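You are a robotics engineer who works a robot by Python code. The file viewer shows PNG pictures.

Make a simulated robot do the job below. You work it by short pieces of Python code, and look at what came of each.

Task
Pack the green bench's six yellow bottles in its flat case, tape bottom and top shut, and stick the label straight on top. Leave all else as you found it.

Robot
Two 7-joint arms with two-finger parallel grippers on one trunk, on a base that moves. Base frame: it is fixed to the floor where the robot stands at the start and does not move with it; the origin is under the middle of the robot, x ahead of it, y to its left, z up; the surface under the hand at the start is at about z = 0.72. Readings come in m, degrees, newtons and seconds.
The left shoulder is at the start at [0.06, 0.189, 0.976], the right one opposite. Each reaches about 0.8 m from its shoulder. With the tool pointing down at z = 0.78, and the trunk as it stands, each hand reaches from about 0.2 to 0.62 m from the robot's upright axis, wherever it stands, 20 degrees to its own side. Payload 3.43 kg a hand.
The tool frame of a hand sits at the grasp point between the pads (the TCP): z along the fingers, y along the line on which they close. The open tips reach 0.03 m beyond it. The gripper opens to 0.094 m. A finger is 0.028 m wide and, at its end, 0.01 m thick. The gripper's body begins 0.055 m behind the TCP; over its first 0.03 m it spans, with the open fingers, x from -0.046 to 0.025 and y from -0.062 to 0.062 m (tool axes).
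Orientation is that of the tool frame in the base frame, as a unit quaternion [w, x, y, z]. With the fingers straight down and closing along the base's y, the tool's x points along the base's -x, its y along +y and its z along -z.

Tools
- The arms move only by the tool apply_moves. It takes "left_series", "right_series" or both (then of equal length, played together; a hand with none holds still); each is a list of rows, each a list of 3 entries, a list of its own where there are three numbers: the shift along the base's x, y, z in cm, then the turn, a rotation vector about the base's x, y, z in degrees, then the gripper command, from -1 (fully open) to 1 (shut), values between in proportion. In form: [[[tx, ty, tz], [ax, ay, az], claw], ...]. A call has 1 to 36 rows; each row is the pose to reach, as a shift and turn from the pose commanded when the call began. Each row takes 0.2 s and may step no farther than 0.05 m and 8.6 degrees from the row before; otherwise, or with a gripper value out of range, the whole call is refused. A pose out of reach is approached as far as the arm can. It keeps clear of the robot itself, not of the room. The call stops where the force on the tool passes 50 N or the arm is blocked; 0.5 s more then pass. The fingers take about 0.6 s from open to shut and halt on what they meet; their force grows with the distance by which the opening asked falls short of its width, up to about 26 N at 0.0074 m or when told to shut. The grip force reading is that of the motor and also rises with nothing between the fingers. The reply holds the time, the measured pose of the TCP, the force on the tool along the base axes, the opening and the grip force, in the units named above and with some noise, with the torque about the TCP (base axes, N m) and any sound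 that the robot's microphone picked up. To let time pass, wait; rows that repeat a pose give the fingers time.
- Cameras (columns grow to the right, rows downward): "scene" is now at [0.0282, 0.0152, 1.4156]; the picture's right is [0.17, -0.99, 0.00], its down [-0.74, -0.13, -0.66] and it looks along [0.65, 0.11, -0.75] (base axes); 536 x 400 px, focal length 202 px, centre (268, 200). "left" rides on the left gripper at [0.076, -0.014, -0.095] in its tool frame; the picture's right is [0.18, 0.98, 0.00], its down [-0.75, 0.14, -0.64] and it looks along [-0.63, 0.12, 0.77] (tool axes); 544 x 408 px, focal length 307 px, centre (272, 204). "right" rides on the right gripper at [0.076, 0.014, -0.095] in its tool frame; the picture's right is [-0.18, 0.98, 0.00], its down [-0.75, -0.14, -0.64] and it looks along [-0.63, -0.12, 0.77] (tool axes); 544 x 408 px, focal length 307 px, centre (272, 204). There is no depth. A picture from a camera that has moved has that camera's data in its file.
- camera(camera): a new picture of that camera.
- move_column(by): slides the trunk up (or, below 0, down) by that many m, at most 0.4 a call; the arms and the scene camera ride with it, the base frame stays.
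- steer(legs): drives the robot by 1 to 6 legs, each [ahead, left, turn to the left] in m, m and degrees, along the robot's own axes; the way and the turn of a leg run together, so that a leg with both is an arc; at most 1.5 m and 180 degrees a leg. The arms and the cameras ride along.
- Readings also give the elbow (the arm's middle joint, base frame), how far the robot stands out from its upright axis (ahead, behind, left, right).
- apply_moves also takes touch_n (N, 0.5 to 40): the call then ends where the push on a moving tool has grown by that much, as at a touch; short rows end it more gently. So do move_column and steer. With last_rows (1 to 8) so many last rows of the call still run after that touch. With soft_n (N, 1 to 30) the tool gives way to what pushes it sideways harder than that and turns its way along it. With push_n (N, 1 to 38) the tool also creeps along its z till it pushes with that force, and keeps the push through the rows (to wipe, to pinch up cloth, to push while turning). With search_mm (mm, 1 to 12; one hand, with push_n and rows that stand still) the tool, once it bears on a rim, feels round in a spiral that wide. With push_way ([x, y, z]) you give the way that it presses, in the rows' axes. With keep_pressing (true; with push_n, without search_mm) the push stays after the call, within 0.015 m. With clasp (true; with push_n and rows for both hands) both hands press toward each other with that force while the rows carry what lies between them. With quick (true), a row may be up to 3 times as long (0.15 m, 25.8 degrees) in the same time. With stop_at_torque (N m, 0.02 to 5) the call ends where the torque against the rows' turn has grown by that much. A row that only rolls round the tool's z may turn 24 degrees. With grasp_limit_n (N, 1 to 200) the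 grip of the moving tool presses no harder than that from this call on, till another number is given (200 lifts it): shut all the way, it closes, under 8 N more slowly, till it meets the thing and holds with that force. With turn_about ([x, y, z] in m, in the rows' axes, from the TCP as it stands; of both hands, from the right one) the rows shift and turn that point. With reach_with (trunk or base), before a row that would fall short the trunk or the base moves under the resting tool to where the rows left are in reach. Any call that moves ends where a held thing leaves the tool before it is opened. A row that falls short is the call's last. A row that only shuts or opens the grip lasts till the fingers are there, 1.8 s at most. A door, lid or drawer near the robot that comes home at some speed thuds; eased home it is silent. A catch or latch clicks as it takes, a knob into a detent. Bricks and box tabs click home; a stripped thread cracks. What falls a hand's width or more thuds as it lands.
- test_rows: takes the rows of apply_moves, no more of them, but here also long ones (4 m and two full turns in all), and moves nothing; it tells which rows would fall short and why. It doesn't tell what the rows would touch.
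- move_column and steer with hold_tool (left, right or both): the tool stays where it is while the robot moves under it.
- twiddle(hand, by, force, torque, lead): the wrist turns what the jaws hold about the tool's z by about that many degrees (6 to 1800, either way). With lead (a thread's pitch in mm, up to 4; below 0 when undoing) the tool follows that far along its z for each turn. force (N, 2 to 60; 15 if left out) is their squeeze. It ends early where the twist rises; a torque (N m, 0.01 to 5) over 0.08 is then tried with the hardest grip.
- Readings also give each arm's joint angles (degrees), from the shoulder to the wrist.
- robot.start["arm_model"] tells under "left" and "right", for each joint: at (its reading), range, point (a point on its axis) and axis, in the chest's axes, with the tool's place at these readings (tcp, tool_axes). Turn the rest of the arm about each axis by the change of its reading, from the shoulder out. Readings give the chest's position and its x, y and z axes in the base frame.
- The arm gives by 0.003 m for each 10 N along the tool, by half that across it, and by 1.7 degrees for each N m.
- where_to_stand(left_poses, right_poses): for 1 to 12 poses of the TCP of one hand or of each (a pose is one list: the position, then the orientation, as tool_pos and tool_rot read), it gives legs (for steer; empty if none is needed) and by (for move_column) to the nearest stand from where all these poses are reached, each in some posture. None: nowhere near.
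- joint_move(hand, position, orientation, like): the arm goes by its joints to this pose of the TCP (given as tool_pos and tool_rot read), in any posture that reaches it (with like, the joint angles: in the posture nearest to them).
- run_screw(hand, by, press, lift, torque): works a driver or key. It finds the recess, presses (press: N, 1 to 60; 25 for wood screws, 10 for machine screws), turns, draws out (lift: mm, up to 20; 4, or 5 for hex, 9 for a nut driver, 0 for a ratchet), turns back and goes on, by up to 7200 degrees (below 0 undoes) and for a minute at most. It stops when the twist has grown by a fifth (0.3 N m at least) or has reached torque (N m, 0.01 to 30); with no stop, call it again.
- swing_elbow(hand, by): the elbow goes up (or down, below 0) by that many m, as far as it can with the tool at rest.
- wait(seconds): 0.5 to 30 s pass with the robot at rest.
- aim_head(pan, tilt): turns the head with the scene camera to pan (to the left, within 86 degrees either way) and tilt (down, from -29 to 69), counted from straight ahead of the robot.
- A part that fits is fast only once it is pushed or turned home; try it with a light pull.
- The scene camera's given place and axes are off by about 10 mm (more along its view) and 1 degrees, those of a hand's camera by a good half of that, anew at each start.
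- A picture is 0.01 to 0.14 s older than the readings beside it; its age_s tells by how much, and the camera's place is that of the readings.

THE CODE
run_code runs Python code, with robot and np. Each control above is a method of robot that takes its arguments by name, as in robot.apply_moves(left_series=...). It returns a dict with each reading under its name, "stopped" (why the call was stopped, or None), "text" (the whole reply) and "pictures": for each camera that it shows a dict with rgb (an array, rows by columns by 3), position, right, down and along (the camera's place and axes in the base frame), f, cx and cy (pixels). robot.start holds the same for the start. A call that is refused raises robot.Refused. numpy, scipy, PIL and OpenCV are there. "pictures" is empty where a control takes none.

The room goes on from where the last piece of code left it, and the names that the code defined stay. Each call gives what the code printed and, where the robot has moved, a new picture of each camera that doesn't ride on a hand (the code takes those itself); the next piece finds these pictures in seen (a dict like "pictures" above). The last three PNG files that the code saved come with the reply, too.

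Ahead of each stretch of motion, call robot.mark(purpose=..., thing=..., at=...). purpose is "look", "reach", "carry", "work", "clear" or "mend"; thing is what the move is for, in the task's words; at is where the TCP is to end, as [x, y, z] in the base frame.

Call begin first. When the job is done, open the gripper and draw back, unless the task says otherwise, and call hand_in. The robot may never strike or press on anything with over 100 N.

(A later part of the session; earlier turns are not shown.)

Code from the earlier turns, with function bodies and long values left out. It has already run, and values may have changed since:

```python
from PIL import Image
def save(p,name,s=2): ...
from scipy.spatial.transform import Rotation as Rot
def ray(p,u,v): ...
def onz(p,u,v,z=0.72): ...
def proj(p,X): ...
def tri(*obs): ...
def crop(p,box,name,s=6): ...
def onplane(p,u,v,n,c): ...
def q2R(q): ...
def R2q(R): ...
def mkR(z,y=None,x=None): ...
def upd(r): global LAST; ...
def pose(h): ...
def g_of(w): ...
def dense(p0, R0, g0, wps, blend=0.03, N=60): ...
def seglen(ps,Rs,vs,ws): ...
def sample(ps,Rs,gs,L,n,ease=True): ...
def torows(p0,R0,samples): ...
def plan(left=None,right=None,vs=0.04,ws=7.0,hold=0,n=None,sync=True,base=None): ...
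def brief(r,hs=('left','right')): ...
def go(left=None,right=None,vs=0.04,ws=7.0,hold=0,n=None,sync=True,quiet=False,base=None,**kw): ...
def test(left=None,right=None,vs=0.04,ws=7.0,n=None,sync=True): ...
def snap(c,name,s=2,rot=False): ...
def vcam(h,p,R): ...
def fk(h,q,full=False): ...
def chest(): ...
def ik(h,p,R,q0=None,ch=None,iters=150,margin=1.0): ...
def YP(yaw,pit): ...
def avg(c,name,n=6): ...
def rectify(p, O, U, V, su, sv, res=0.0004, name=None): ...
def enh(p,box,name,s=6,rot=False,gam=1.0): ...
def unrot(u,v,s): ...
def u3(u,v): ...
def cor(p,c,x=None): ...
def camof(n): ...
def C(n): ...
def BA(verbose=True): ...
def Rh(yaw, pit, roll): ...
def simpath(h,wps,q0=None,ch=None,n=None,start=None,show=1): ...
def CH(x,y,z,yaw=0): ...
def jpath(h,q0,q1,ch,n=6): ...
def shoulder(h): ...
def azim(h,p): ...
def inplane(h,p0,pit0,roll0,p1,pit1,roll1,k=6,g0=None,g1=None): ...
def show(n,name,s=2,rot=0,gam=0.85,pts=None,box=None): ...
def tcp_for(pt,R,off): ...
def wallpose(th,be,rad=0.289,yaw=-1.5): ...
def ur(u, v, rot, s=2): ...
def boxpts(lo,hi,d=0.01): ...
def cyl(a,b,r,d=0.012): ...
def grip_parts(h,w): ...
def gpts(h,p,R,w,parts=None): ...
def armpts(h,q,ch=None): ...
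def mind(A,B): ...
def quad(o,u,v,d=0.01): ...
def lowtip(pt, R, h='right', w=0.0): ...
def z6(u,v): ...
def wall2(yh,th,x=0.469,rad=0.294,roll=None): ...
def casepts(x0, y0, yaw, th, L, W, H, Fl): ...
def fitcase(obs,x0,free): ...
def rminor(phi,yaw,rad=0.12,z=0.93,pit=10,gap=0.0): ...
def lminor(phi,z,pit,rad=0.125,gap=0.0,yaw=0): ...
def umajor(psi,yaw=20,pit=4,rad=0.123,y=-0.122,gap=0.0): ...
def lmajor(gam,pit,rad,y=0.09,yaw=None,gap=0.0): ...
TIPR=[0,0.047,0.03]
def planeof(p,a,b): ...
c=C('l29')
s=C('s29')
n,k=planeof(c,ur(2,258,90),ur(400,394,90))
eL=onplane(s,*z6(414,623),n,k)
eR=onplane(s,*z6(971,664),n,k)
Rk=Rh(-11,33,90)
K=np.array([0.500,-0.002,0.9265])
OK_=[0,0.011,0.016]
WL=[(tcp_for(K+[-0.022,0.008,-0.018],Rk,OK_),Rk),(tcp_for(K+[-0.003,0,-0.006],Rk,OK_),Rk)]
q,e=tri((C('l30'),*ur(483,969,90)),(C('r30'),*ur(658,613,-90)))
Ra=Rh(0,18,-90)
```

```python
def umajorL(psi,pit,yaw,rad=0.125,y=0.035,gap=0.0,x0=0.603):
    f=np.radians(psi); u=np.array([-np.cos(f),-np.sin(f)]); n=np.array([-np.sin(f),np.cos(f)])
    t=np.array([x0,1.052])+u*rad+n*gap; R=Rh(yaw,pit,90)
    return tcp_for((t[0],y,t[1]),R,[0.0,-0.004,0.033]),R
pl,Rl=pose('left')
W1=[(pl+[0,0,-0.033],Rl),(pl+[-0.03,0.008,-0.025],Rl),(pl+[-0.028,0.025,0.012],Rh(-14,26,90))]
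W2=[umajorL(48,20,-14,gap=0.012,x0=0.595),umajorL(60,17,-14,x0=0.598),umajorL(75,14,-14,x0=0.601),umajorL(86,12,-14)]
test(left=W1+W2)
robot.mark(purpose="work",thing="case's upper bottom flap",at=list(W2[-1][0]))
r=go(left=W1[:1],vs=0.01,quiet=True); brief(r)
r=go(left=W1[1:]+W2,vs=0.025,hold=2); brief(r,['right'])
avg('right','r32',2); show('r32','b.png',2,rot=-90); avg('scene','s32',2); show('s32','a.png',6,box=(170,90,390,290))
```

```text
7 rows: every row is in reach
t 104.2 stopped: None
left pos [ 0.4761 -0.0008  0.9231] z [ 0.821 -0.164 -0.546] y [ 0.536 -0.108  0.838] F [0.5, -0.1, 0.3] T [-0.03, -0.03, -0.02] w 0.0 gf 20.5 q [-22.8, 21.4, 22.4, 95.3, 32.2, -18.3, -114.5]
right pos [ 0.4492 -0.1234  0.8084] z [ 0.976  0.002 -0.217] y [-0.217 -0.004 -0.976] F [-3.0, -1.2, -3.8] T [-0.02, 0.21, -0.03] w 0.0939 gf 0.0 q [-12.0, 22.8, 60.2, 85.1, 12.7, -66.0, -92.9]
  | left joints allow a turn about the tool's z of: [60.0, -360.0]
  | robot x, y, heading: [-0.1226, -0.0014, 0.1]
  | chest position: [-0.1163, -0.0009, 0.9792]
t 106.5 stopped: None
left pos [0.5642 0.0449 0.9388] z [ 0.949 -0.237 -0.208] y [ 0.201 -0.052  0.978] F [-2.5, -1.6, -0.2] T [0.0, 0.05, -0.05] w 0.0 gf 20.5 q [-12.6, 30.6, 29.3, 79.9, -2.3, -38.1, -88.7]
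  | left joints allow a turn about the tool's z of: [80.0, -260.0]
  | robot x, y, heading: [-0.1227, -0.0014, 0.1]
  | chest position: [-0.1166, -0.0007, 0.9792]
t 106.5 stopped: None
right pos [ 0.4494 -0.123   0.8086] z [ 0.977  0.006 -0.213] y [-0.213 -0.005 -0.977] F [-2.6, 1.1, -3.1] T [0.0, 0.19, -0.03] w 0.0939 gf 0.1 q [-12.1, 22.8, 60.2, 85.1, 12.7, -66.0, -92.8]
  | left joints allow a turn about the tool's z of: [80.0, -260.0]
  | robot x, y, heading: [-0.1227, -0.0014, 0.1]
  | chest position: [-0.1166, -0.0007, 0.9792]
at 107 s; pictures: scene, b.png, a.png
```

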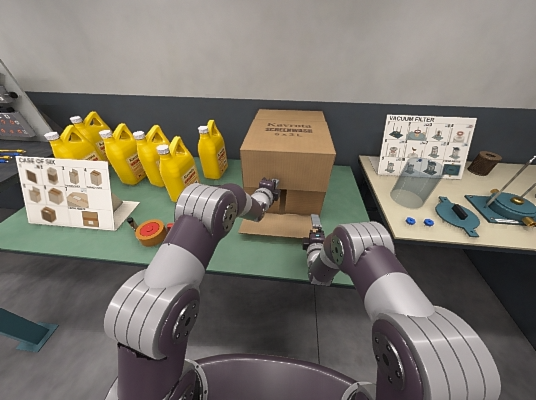

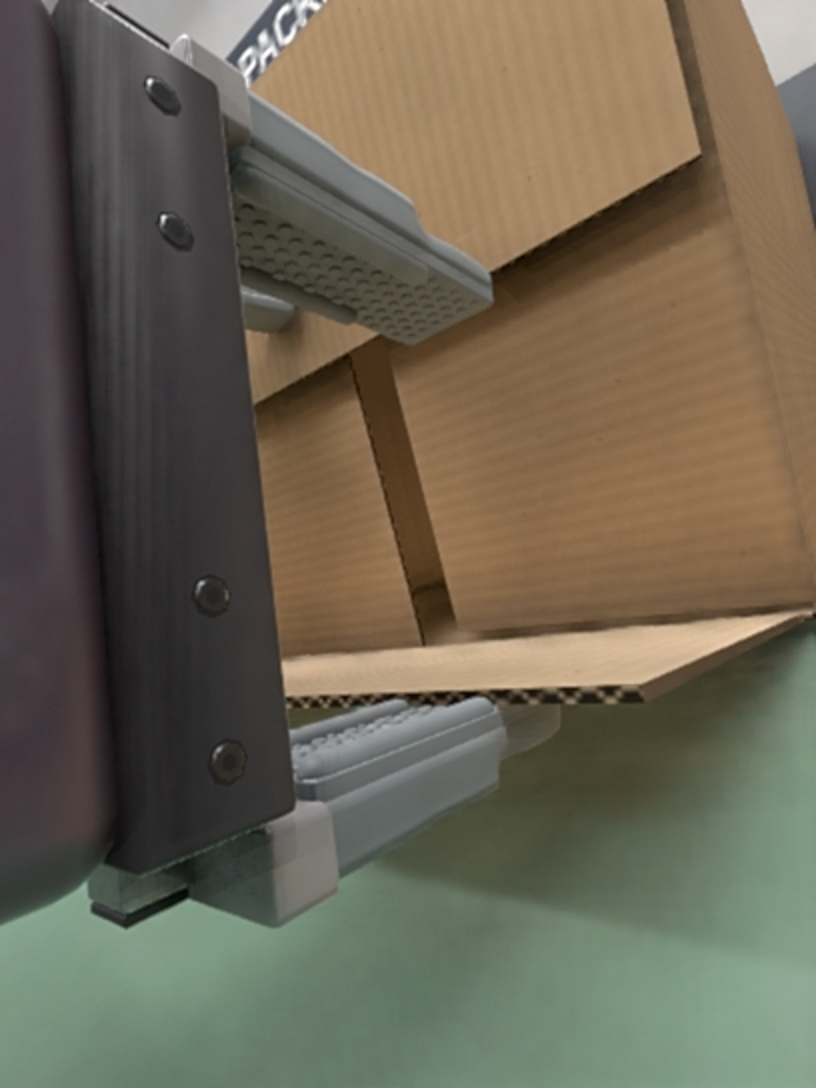

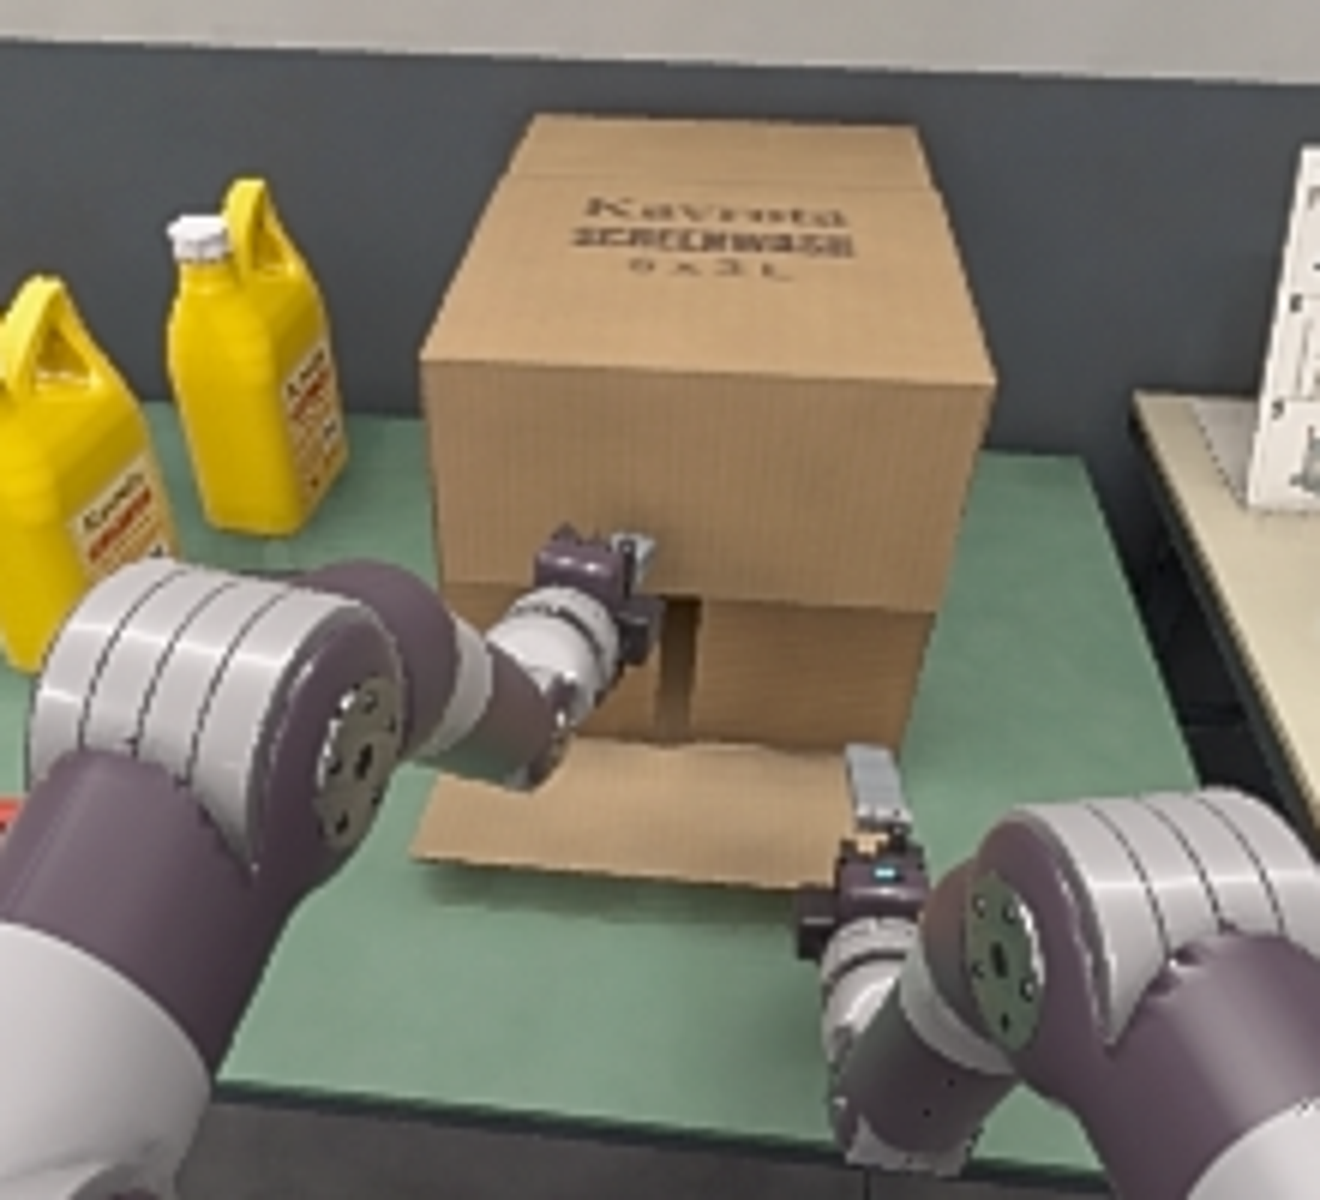

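```python
def rmajor(gam,pit,yaw,rad,y=-0.128):
    f=np.radians(gam); t=np.array([0.602,0.7215])+rad*np.array([-np.cos(f),np.sin(f)])
    R=Rh(yaw,pit,-90); return tcp_for((t[0],y,t[1]),R,[0.014 if yaw>2 else 0,0.047,0.03]),R
pr,Rr=pose('right'); print(pr+Rr.apply(TIPR))
W=[rmajor(24,11,3,0.134,-0.135),rmajor(36,9,7,0.13,-0.137),rmajor(50,7,12,0.126,-0.139),rmajor(63,4,17,0.122,-0.141),rmajor(75,2,22,0.119,-0.143),rmajor(85,0,25,0.118,-0.145)]
test(right=W); pl,Rl=pose('left'); A=gpts('left',pl,Rl,0); print([round(mind(A,gpts('right',w[0],w[1],0.094)),3) for w in W])
robot.mark(purpose="work",thing="case's lower bottom flap",at=list(W[-1][0]))
r=go(right=W,vs=0.018,ws=4,hold=2); brief(r,['left'])
avg('right','r33',2); show('r33','b.png',2,rot=-90); avg('scene','s33',2); show('s33','a.png',6,box=(170,90,390,290))
```

```text
[ 0.4687 -0.1231  0.7563]
5 rows: every row is in reach
[0.11, 0.115, 0.12, 0.127, 0.134, 0.14]
t 108.8 stopped: None
right pos [ 0.5578 -0.1451  0.8872] z [0.905 0.425 0.   ] y [-0.004  0.009 -1.   ] F [-2.9, 1.6, -0.2] T [0.09, 0.16, 0.09] w 0.0939 gf 0.0 q [5.7, 36.1, 45.8, 65.3, -35.3, -62.5, -71.2]
  | right joints allow a turn about the tool's z of: [240.0, -100.0]
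  | robot x, y, heading: [-0.1226, -0.0014, 0.1]
  | chest position: [-0.1166, -0.0006, 0.9792]
t 108.8 stopped: None
left pos [0.563  0.0437 0.9375] z [ 0.949 -0.236 -0.208] y [ 0.202 -0.049  0.978] F [-3.0, -1.1, -1.8] T [0.01, 0.07, 0.0] w 0.0 gf 20.6 q [-12.6, 30.7, 29.3, 79.9, -2.1, -38.1, -88.8]
  | right joints allow a turn about the tool's z of: [240.0, -100.0]
  | robot x, y, heading: [-0.1226, -0.0014, 0.1]
  | chest position: [-0.1166, -0.0006, 0.9792]
at 109 s; pictures: scene, b.png, a.png
```

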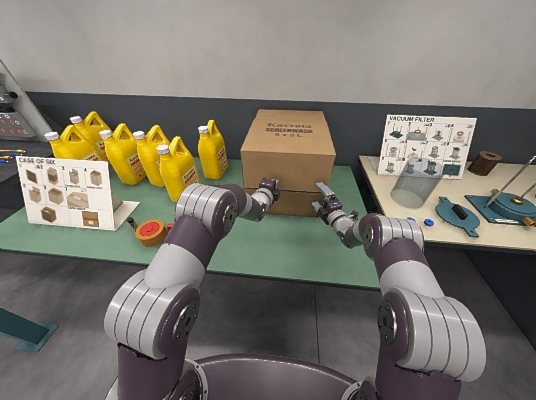

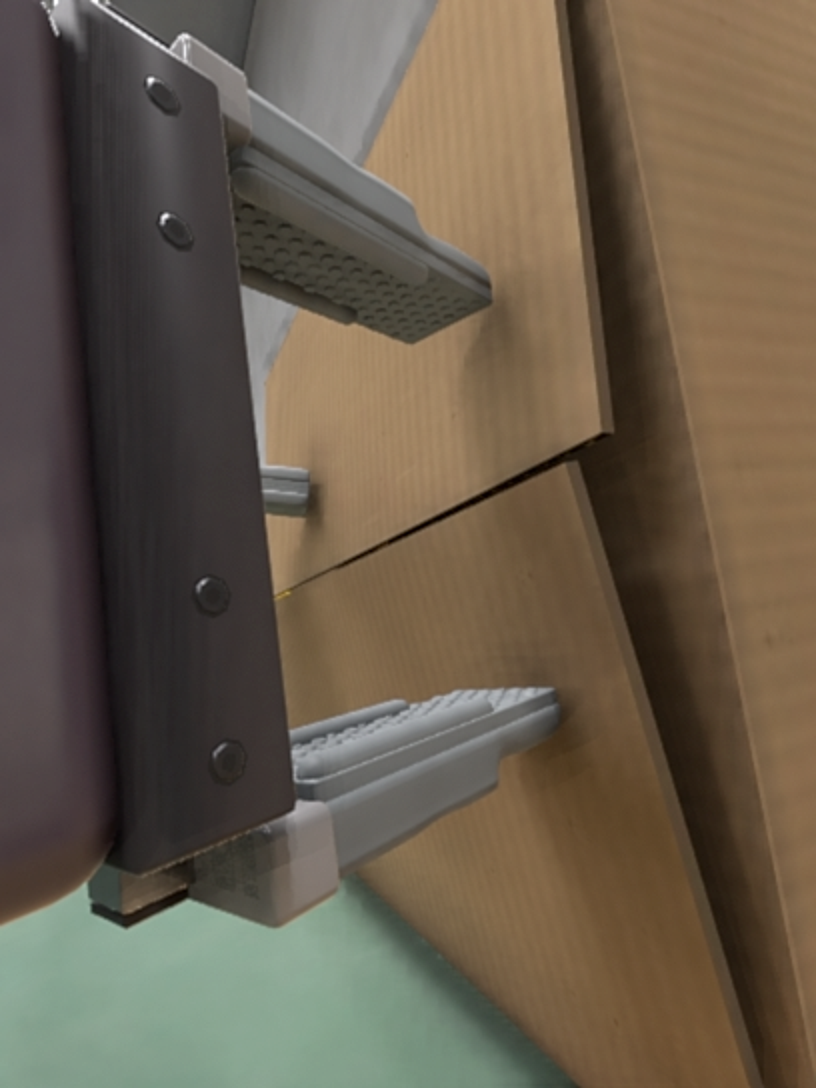

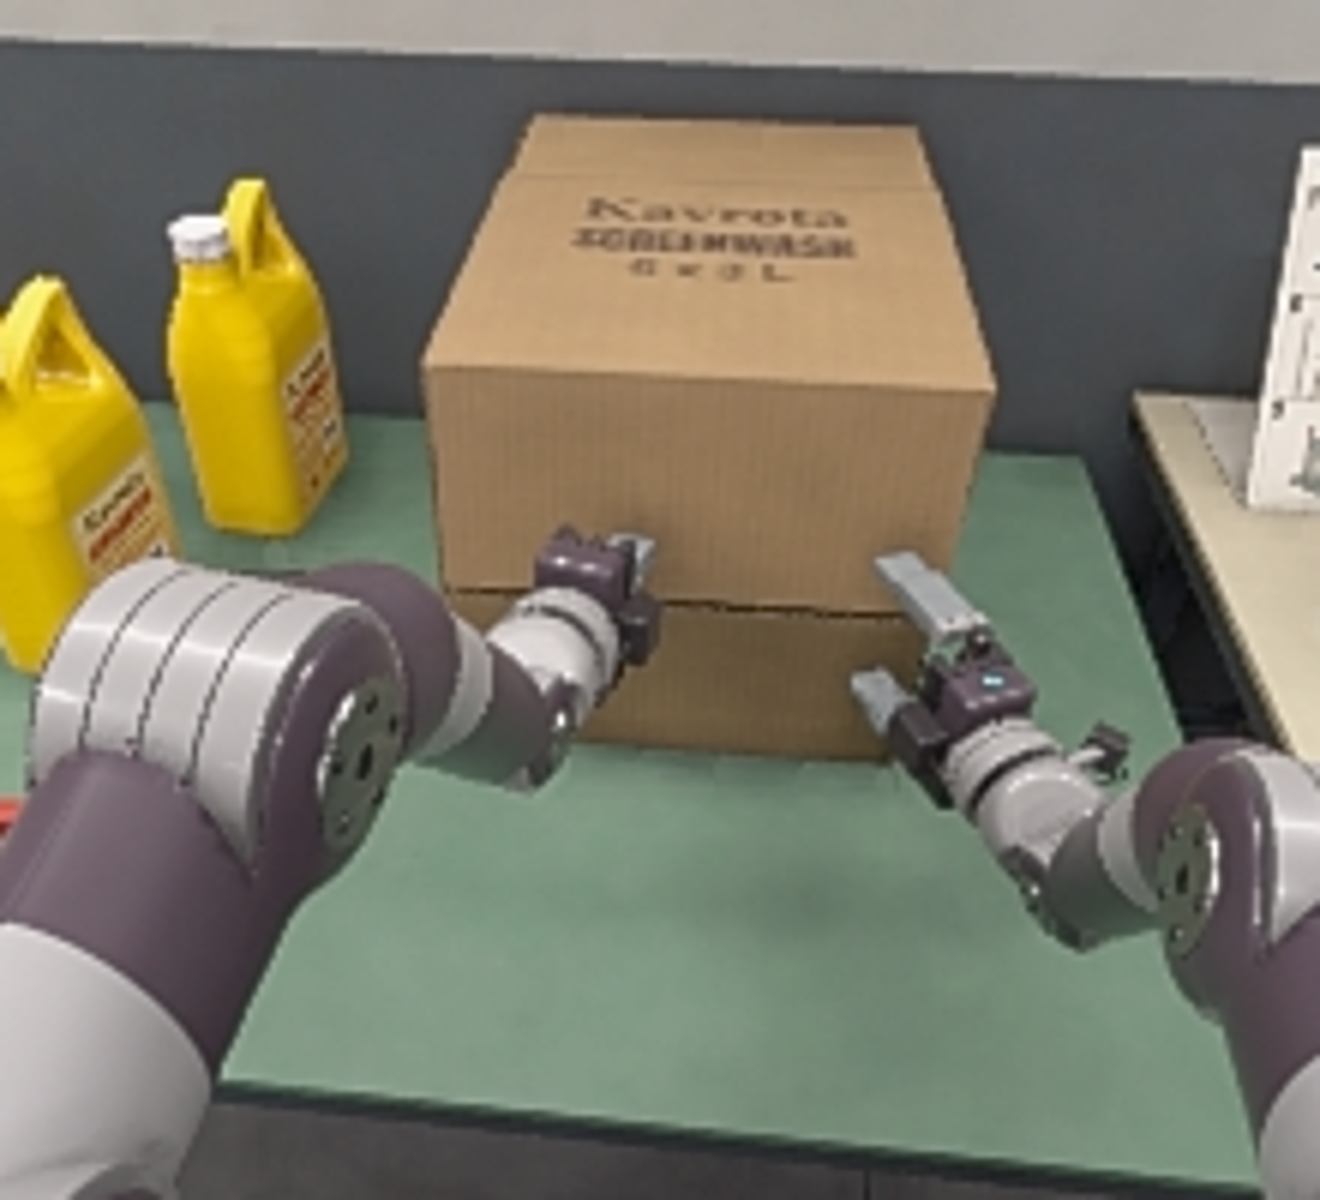

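```python
pr,Rr=pose('right'); pl,Rl=pose('left')
robot.mark(purpose="work",thing="case's bottom flaps",at=list(pr+[0.012,0,0]))
r=go(right=[(pr+[0.012,0,-0.001],Rr)],left=[(pl+[-0.04,0.012,0.008],Rl)],n=4,hold=3)
avg('right','r34',2); show('r34','b.png',2,rot=-90); avg('left','l34',2); show('l34','a.png',2,rot=90)
```

```text
t 110.3 stopped: None
left pos [0.5242 0.056  0.9463] z [ 0.95  -0.234 -0.207] y [ 0.2   -0.054  0.978] F [-0.3, 0.2, 0.1] T [0.01, 0.0, 0.02] w 0.0 gf 20.5 q [-12.3, 22.2, 33.0, 89.2, -2.3, -42.5, -88.8]
right pos [ 0.5687 -0.1445  0.8865] z [0.906 0.423 0.004] y [ 0.001  0.007 -1.   ] F [-7.2, 0.4, 1.3] T [0.04, 0.07, 0.0] w 0.0933 gf 0.1 q [5.5, 38.6, 44.1, 62.7, -35.5, -61.0, -70.5]
  | left joints allow a turn about the tool's z of: [80.0, -260.0]
  | right joints allow a turn about the tool's z of: [240.0, -110.0]
  | robot x, y, heading: [-0.1227, -0.0014, 0.1]
  | chest position: [-0.117, -0.0007, 0.9792]
at 110 s; pictures: scene, b.png, a.png
```

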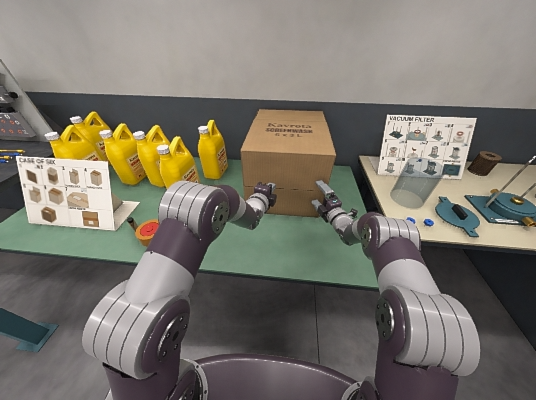

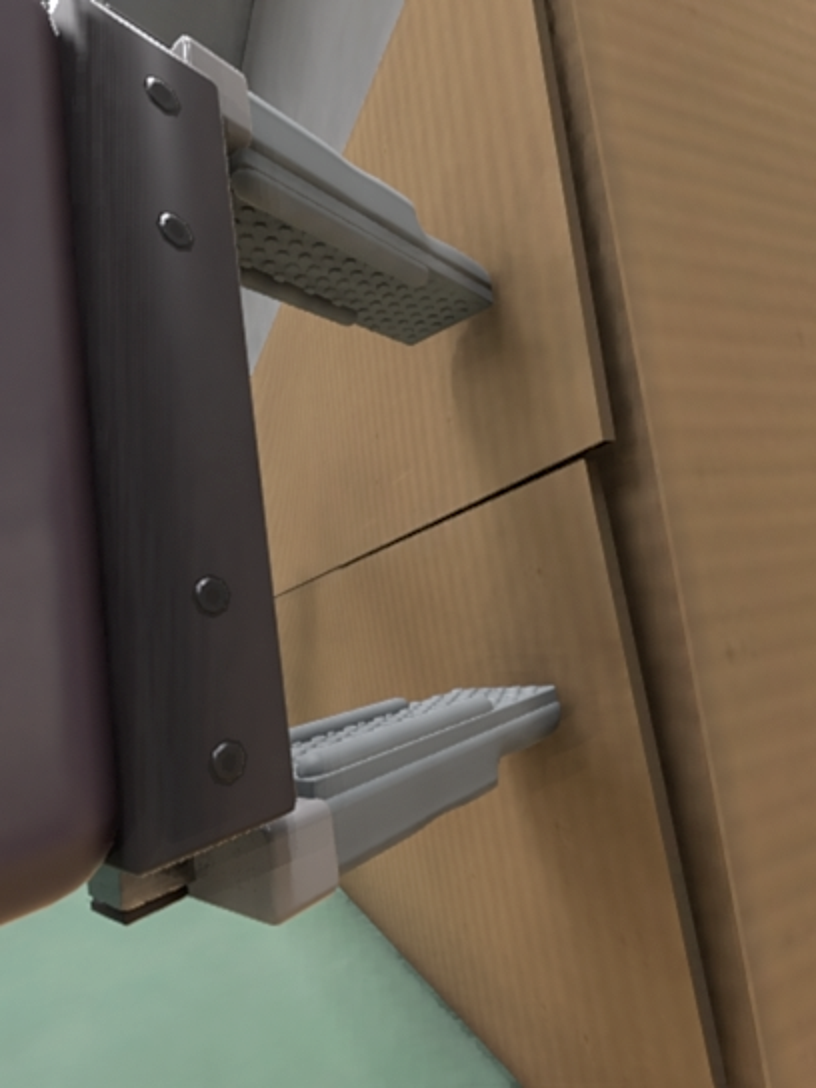

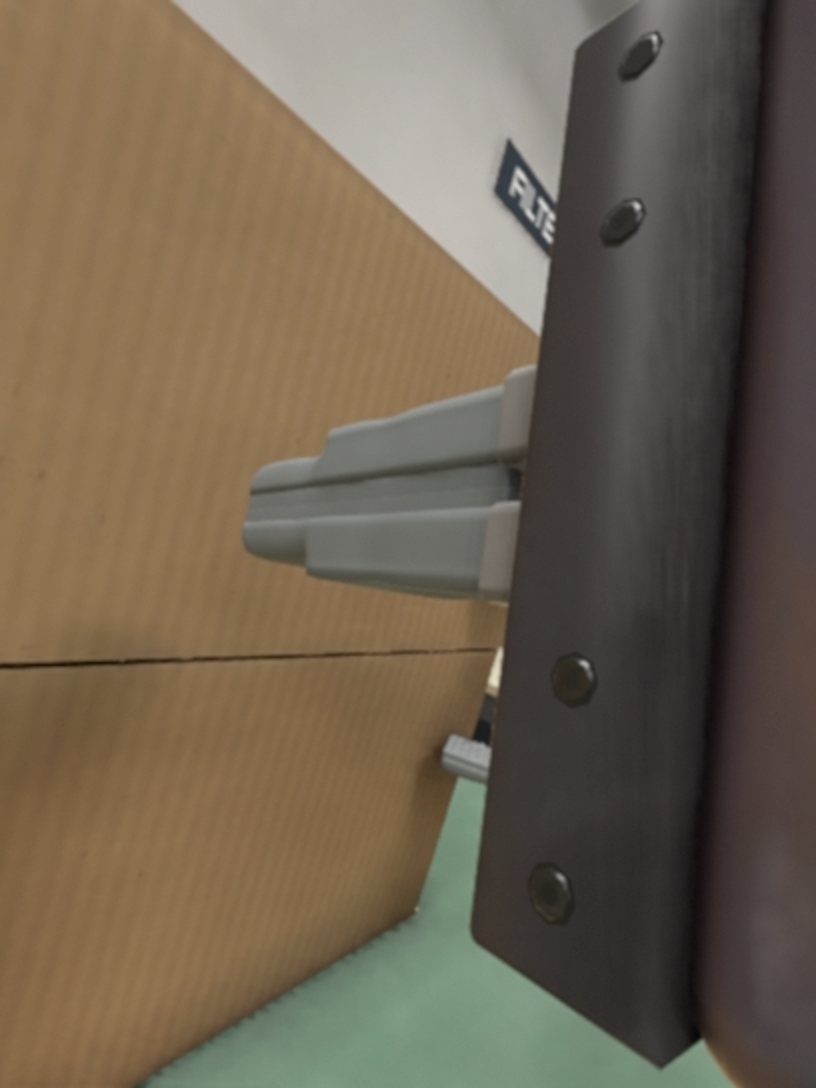

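```python
avg('scene','s34',4); show('s34','a.png',8,box=(225,135,355,235))
c=C('l34'); d=C('r34'); s=C('s34')
print('upper corner',onplane(d,*ur(603,440,-90),[1,0,0],0.602),'lower corner',onplane(d,*ur(586,460,-90),[1,0,0],0.602))
n,k=planeof(c,ur(2,665,90),ur(490,649,90))
print('seam',onplane(d,*ur(586,454,-90),n,k),onplane(d,*ur(345,564,-90),n,k))
for yy in (-0.172,-0.176): print('wall edge',[onplane(d,*ur(u,v,-90),[0,1,0],yy) for u,v in [(585,90),(650,460),(755,1070)]])
print('floor R',onz(c,*ur(416,910,90),0.7215),onz(c,*ur(140,1085,90),0.7205))
a=rectify(C('l3'),(0.55,0.72,0.775),(0,-1,0),(-1,0,0),0.40,0.22,0.00025)
b=rectify(C('l1'),(0.55,0.72,0.775),(0,-1,0),(-1,0,0),0.40,0.22,0.00025)
Image.fromarray(((a.astype(float)*(a.sum(2,keepdims=True)>0))+b*(a.sum(2,keepdims=True)==0)).astype(np.uint8)).save('b.png')
show('l1','c.png',6,rot=180,box=(80,40,290,150))
```

```text
upper corner [ 0.602  -0.1723  0.8906] lower corner [ 0.602  -0.1667  0.8882]
seam [ 0.5991 -0.1701  0.8885] [ 0.6007 -0.0157  0.8877]
wall edge [array([ 0.6155, -0.172 ,  0.9723]), array([ 0.614 , -0.172 ,  0.8865]), array([ 0.6115, -0.172 ,  0.7717])]
wall edge [array([ 0.6109, -0.176 ,  0.9674]), array([ 0.6095, -0.176 ,  0.8853]), array([ 0.6071, -0.176 ,  0.7756])]
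floor R [ 0.6093 -0.1736  0.7215] [0.608  0.0022 0.7205]
at 110 s; pictures: a.png, b.png, c.png
```

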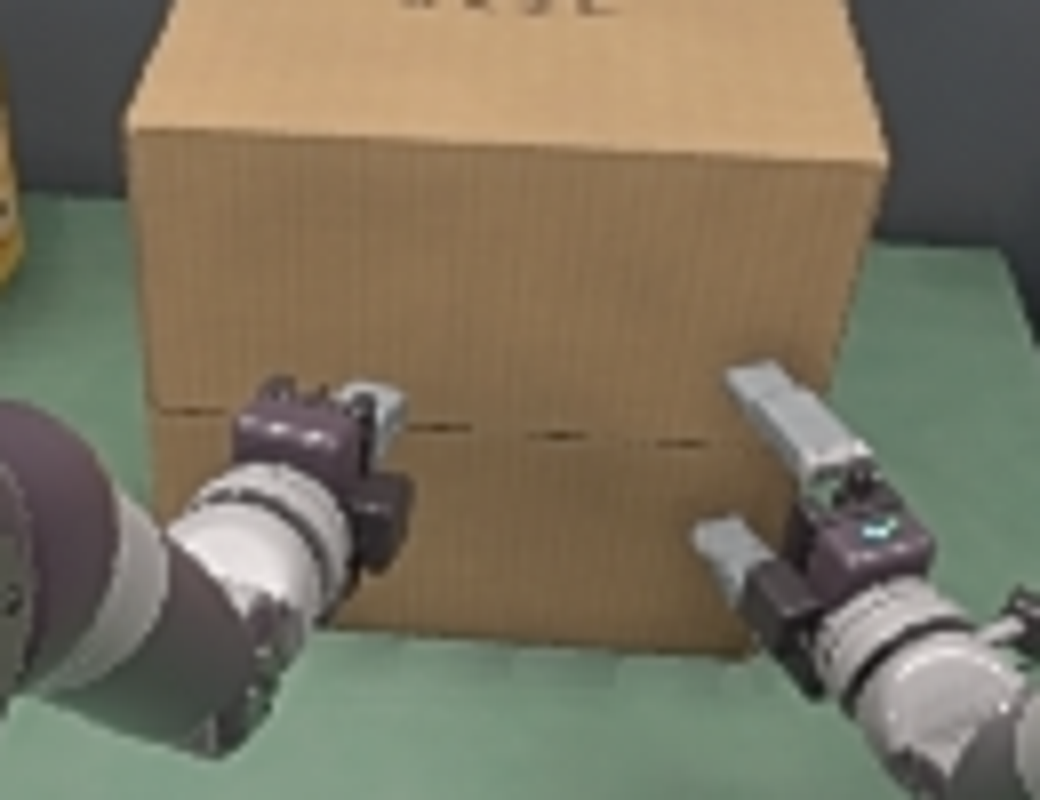

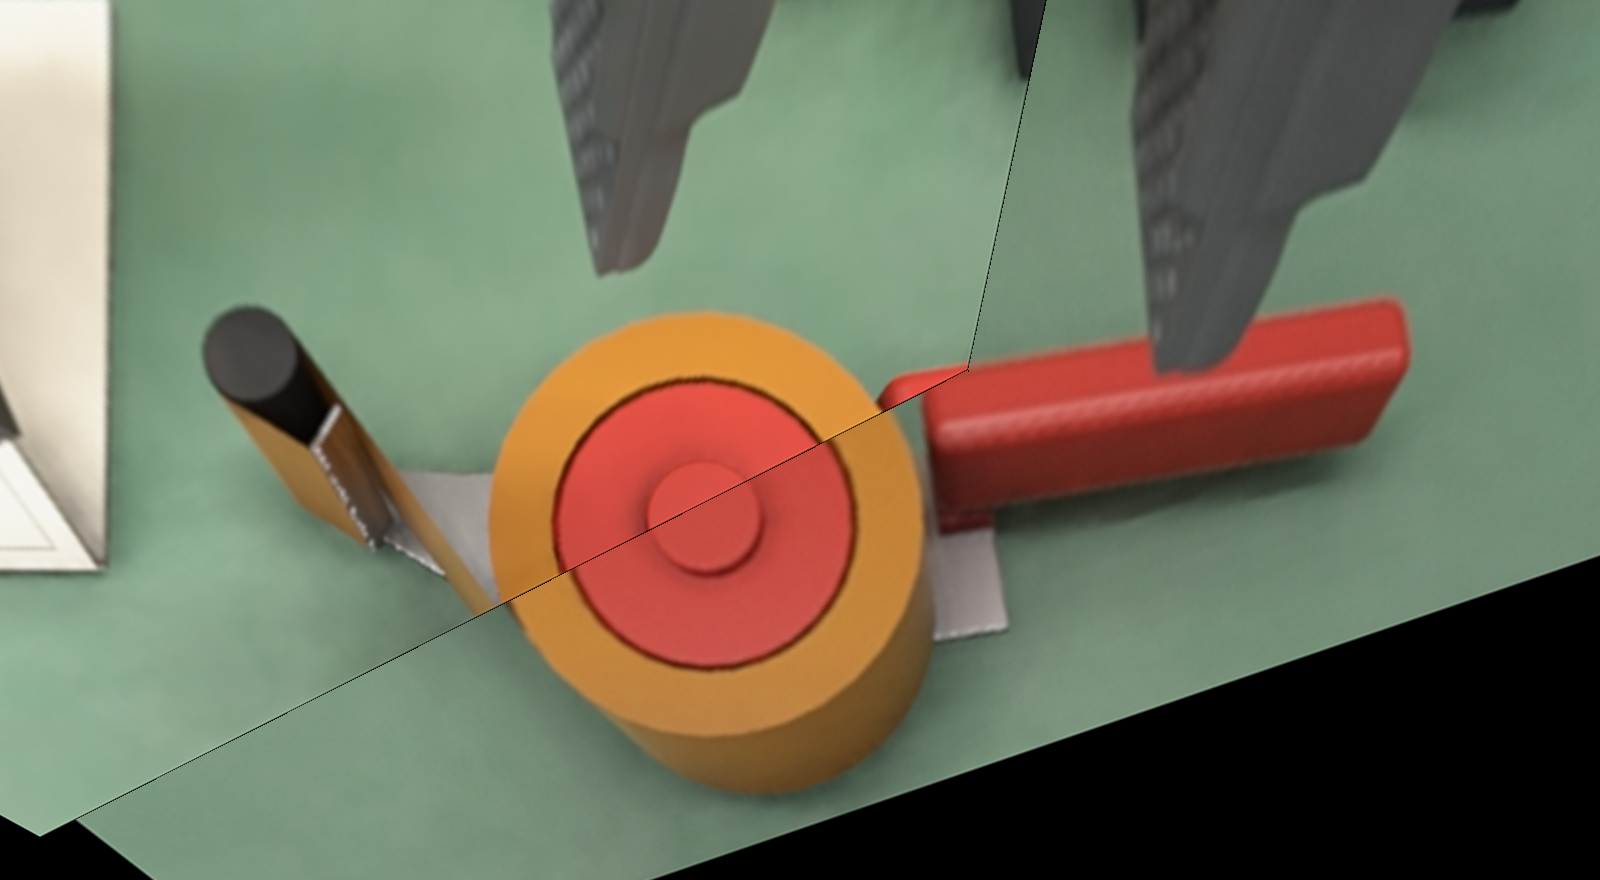

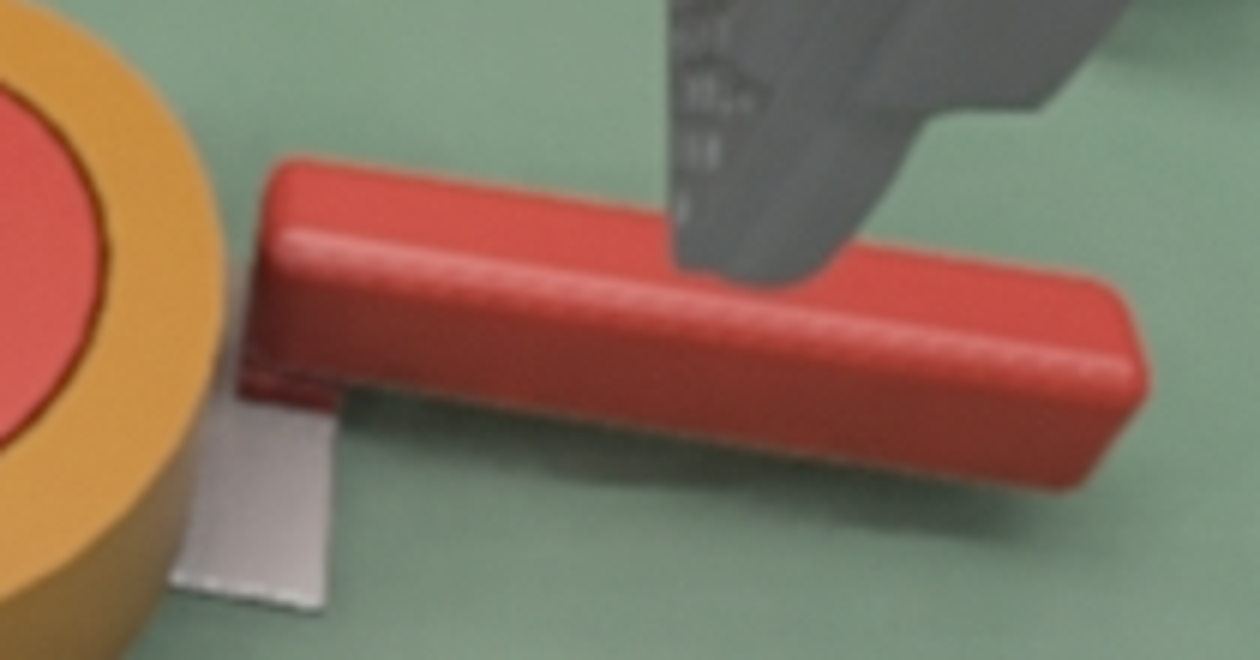

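```python
c=C('l1'); f=lambda x,y:(290-x/6,150-y/6)
for n,(x,y),z in [('far top',(290,157),0.761),('far top',(1105,280),0.761),('near top',(280,235),0.7615),('near top',(1130,365),0.7615),('near bot',(250,370),0.735),('near bot',(1070,492),0.735)]: print(n,onz(c,*f(x,y),z))
G0=np.array([0.4613,0.6573,0.749]); PSI0=99.0
def RG(psi): return Rot.from_euler('z',psi,degrees=True)   # gun axes: x=a (handle->roller), y=-f, z=k
for n,X in dict(roll=(0.419,0.5435,0.749),blade=(0.438,0.641,0.749)).items(): print(n,RG(PSI0).inv().apply(np.array(X)-G0))
GRel=(np.array([-0.212,0.035,0.005]),Rh(0,45,0))
def toolfromgun(g,Rg,rel=None):
    rel=GRel if rel is None else rel
    return np.array(g)+Rg.apply(rel[0]),Rg*rel[1]
GUN=np.vstack([cyl((0,0,-0.026),(0,0,0.026),0.012,0.006),cyl((-0.106,0.06,-0.026),(-0.106,0.06,0.026),0.054,0.008),boxpts((-0.295,0.024,-0.015),(-0.165,0.046,0.015)),cyl((-0.012,0.025,-0.026),(-0.012,0.025,0.026),0.001,0.006)])
YL,YR,XF,ZS=0.181,-0.175,0.603,0.888
tape=[((XF+0.05,YL+0.012,ZS),10),((XF,YL+0.012,ZS),10),((XF-0.012,YL,ZS),10),((XF-0.012,0.08,ZS),10),((XF-0.012,-0.02,ZS),10),((XF-0.012,-0.10,ZS),32),((XF-0.012,YR,ZS),52),((XF,YR-0.012,ZS),55),((XF+0.065,YR-0.012,ZS),55),((XF+0.065,YR-0.015,ZS),25)]
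for ch_ in [(0.0,-0.2,1.08),(-0.05,-0.2,1.08),(-0.05,-0.25,1.1),(0.0,-0.25,1.0)]:
    ch=CH(*ch_); print(ch_)
    q=[30,0,50,100,40,-50,-40]
    for g,ps in tape:
        p,R=toolfromgun(g,RG(ps)); q,e,er=ik('left',p,R,q,ch); print('  ',p.round(2),q.round(),round(e,3))
    pr,Rr=pose('right'); print('  right',ik('right',pr,Rr,None,ch))
for ch_ in [(-0.117,0,0.979),(-0.05,0,1.08),(0.0,0,1.08),(0,-0.1,1.08),(0,-0.2,1.08)]:
    p,R=toolfromgun(G0,RG(PSI0)); print('pick',ch_,p,ik('left',p,R,[10,30,30,80,-90,-60,20],CH(*ch_)))
```

```text
far top [0.4672 0.4886 0.761 ]
far top [0.4877 0.3658 0.761 ]
near top [0.4523 0.4866 0.7615]
near top [0.473  0.3639 0.7615]
near bot [0.4453 0.487  0.735 ]
near bot [0.4676 0.3634 0.735 ]
roll [-0.1058  0.0596  0.    ]
blade [-0.0125  0.0256  0.    ]
(0.0, -0.2, 1.08)
   [0.44 0.19 0.89] [ 37.   9.  52. 102. -40. -30.  16.] 0.0
   [0.39 0.19 0.89] [ 44.   3.  55. 109. -43. -35.  13.] 0.0
   [0.38 0.18 0.89] [ 43.   0.  57. 112. -41. -36.  11.] 0.0
   [0.38 0.08 0.89] [ 20. -12.  65. 119. -12. -38.   2.] 0.0
   [ 0.38 -0.02  0.89] [-12. -13.  66. 120.  24. -39.  -4.] 0.0
   [ 0.39 -0.18  0.89] [-50.  20.  39. 103. 100. -45. -26.] 0.0
   [ 0.43 -0.32  0.89] [-56.  54.  15.  64. 135. -71. -47.] 0.0
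   [ 0.45 -0.34  0.89] [-55.  64.   9.  53. 137. -78. -52.] 0.0
   [ 0.52 -0.34  0.89] [-50.  81.  -2.  32. 137. -85. -65.] 0.0
   [ 0.46 -0.25  0.89] [-48.  31.  32.  88. 104. -44. -42.] 0.0
  right (array([-25.9903,  41.9882,  57.6932,  65.4015,   1.0228, -75.292 ,
       -89.897 ]), np.float64(4.355534824409984e-06), np.float64(0.00037251050751667484))
(-0.05, -0.2, 1.08)
   [0.44 0.19 0.89] [ 32.  15.  48.  94. -38. -25.  20.] 0.0
   [0.39 0.19 0.89] [ 37.   9.  52. 101. -40. -30.  16.] 0.0
   [0.38 0.18 0.89] [ 36.   6.  54. 104. -37. -31.  14.] 0.0
   [0.38 0.08 0.89] [ 16.  -5.  63. 109.  -8. -32.   3.] 0.0
   [ 0.38 -0.02  0.89] [ -9.  -6.  63. 111.  25. -34.  -7.] 0.0
   [ 0.39 -0.18  0.89] [-44.  25.  35.  97. 100. -44. -33.] 0.0
   [ 0.43 -0.32  0.89] [-52.  62.  10.  55. 134. -73. -54.] 0.0
   [ 0.45 -0.34  0.89] [-51.  75.   1.  39. 137. -83. -61.] 0.0
   [ 0.52 -0.34  0.89] [-47.  97. -14.  15. 136. -90. -76.] 0.019
   [ 0.46 -0.25  0.89] [ -44.  112.  -25.    3.  136.  -91. -106.] 0.085
  right (array([-22.8921,  49.2328,  50.8722,  57.538 ,  -2.2739, -67.8628,
       -88.7712]), np.float64(0.00015471132810978446), np.float64(0.004723648170457865))
(-0.05, -0.25, 1.1)
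   [0.44 0.19 0.89] [ 38.  25.  43.  89. -49. -27.  25.] 0.0
   [0.39 0.19 0.89] [ 44.  19.  47.  96. -49. -31.  20.] 0.0
   [0.38 0.18 0.89] [ 44.  16.  50.  98. -47. -33.  17.] 0.0
   [0.38 0.08 0.89] [ 27.   3.  61. 105. -21. -35.   5.] 0.0
   [ 0.38 -0.02  0.89] [  4.  -2.  65. 109.   8. -37.  -2.] 0.0
   [ 0.39 -0.18  0.89] [-37.  22.  42.  99.  87. -41. -24.] 0.0
   [ 0.43 -0.32  0.89] [-48.  55.  16.  66. 130. -65. -48.] 0.0
   [ 0.45 -0.34  0.89] [-48.  64.  10.  55. 133. -71. -53.] 0.0
   [ 0.52 -0.34  0.89] [-43.  83.  -2.  32. 135. -79. -68.] 0.0
   [ 0.46 -0.25  0.89] [-38.  34.  33.  85.  94. -39. -41.] 0.0
  right (array([-29.0784,  57.3766,  46.561 ,  50.5041,   4.5096, -64.716 ,
       -91.577 ]), np.float64(5.207132160874132e-05), np.float64(0.0025130744828340966))
(0.0, -0.25, 1.0)
   [0.44 0.19 0.89] [ 44.  14.  26. 111. -68. -25.  40.] 0.0
   [0.39 0.19 0.89] [ 51.   8.  28. 118. -69. -29.  36.] 0.0
   [0.38 0.18 0.89] [ 51.   5.  30. 121. -68. -30.  33.] 0.0
   [0.38 0.08 0.89] [ 33. -12.  42. 128. -39. -26.  20.] 0.0
   [ 0.38 -0.02  0.89] [  5. -17.  42. 136.   9. -26.  -4.] 0.0
   [ 0.39 -0.18  0.89] [-43.  13.  18. 125. 100. -44. -34.] 0.0
   [ 0.43 -0.32  0.89] [-53.  44.   3.  86. 133. -69. -49.] 0.0
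   [ 0.45 -0.34  0.89] [-52.  51.   0.  76. 136. -75. -52.] 0.0
   [ 0.52 -0.34  0.89] [-47.  62.  -5.  61. 135. -78. -62.] 0.0
   [ 0.46 -0.25  0.89] [-42.  26.  12. 110. 103. -42. -47.] 0.0
  right (array([-32.6968,  30.3426,  54.4812,  70.8153,   8.4231, -66.0776,
       -93.097 ]), np.float64(5.881758131239138e-05), np.float64(0.002334300713741041))
pick (-0.117, 0, 0.979) [0.4599 0.4424 0.754 ] (array([ 11.5661,  72.1132,   4.3967,  50.0189, 127.8923, -63.5202,
       -63.8214]), np.float64(1.793057109518735e-05), np.float64(0.003952644580619609))
pick (-0.05, 0, 1.08) [0.4599 0.4424 0.754 ] (array([ 13.1487,  70.0038,  17.853 ,  59.0247, 116.0024, -51.6889,
       -44.0595]), np.float64(3.324715502739641e-05), np.float64(0.0071985247331686625))
pick (0.0, 0, 1.08) [0.4599 0.4424 0.754 ] (array([ 14.6381,  59.985 ,  27.3381,  69.1593, 107.2874, -47.4726,
       -32.6761]), np.float64(3.834143557528741e-05), np.float64(0.008415995821201833))
pick (0, -0.1, 1.08) [0.4599 0.4424 0.754 ] (array([ 26.4496,  67.6938,  18.9765,  63.3191, 104.1876, -44.1002,
       -43.3698]), np.float64(2.5977306397585545e-05), np.float64(0.006763575116514078))
pick (0, -0.2, 1.08) [0.4599 0.4424 0.754 ] (array([ 36.271 ,  82.5173,   4.0644,  51.3475, 110.3899, -42.1254,
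       -62.7268]), np.float64(3.176503872583158e-05), np.float64(0.007388338872505539))
at 110 s; pictures: none, as the robot has not moved
```

```python
PSI0=99.8; GRel=(np.array([-0.204,0.0335,0.0055]),Rh(0,45,0))
pg,Rg=toolfromgun(G0,RG(PSI0)); pre=pg-0.065*Rg.apply([0,0,1]); print(pg,pre)
WL=[((0.47,0.14,0.94),Rh(12,20,70),0.6),((0.455,0.27,0.89),Rh(55,35,35),0),(pre,Rg,g_of(0.062))]
test(left=WL+[(pg,Rg)])
simpath('left',WL+[(pg,Rg)],show=3)
```

```text
[0.463  0.4506 0.7545] [0.4708 0.4053 0.8005]
28 rows: every row is in reach
0 [0.514 0.071 0.945] [-13.  20.  34.  92.   5. -43. -89.] err 0.000 0.0 dq 8
3 [0.485 0.116 0.942] [-14.  15.  34.  98.  28. -43. -90.] err 0.000 0.0 dq 7
6 [0.468 0.159 0.933] [-15.  15.  33. 100.  47. -44. -89.] err 0.000 0.0 dq 6
9 [0.463 0.198 0.918] [-14.  19.  31.  97.  64. -46. -86.] err 0.000 0.0 dq 6
12 [0.459 0.236 0.903] [-11.  23.  28.  93.  81. -47. -85.] err 0.000 0.0 dq 6
15 [0.456 0.275 0.887] [ -7.  29.  24.  87.  97. -48. -85.] err 0.000 0.0 dq 5
18 [0.46  0.313 0.862] [ -4.  38.  22.  78. 106. -54. -77.] err 0.000 0.0 dq 3
21 [0.464 0.351 0.837] [  0.  48.  18.  67. 116. -60. -71.] err 0.000 0.0 dq 4
24 [0.469 0.389 0.811] [  5.  60.  12.  53. 127. -67. -67.] err 0.000 0.0 dq 5
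27 [0.463 0.451 0.754] [ 12.  72.   9.  42. 129. -65. -67.] err 0.000 0.0 dq 4
at 110 s; pictures: scene
```

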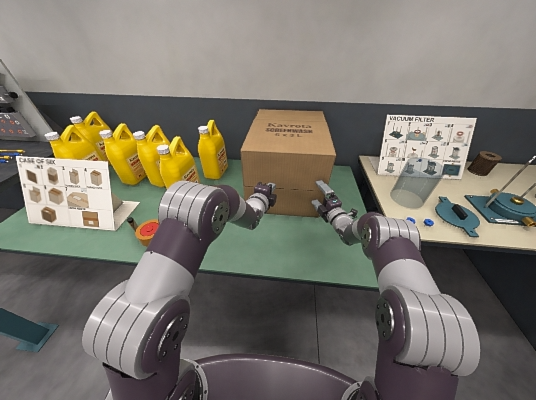

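```python
robot.mark(purpose="reach",thing="tape gun",at=list(pg))
r=go(left=WL,hold=1)
def gunlines(g,Rg_):
    T=lambda x: np.array(g)+Rg_.apply(x); out=[]
    for k in (-0.013,0.013):
        cs=[T((a,y,k)) for a,y in ((-0.166,0.022),(-0.292,0.022),(-0.292,0.045),(-0.166,0.045),(-0.166,0.022))]; out.append(cs)
    for k in (-0.025,0.025):
        out.append([T((0.012*np.cos(t),0.012*np.sin(t),k)) for t in np.linspace(0,2*np.pi,17)])
        out.append([T((-0.1058+0.054*np.cos(t),0.0596+0.054*np.sin(t),k)) for t in np.linspace(0,2*np.pi,33)])
    return out
avg('left','l35',3); show('l35','a.png',3,rot=180,pts=gunlines(G0,RG(PSI0)),box=(0,0,544,300))
```

```text
t 115.9 stopped: None
left pos [0.4706 0.4068 0.8002] z [-0.13   0.692 -0.711] y [-0.983 -0.184  0.   ] F [-0.1, 0.4, 0.2] T [-0.03, -0.03, 0.0] w 0.0616 gf 0.1 q [7.8, 66.6, 7.5, 46.0, 131.8, -70.7, -66.1]
  | left joints allow a turn about the tool's z of: [100.0, -250.0]
  | robot x, y, heading: [-0.1227, -0.0014, 0.1]
  | chest position: [-0.1162, -0.0001, 0.9792]
at 116 s; pictures: scene, a.png
```

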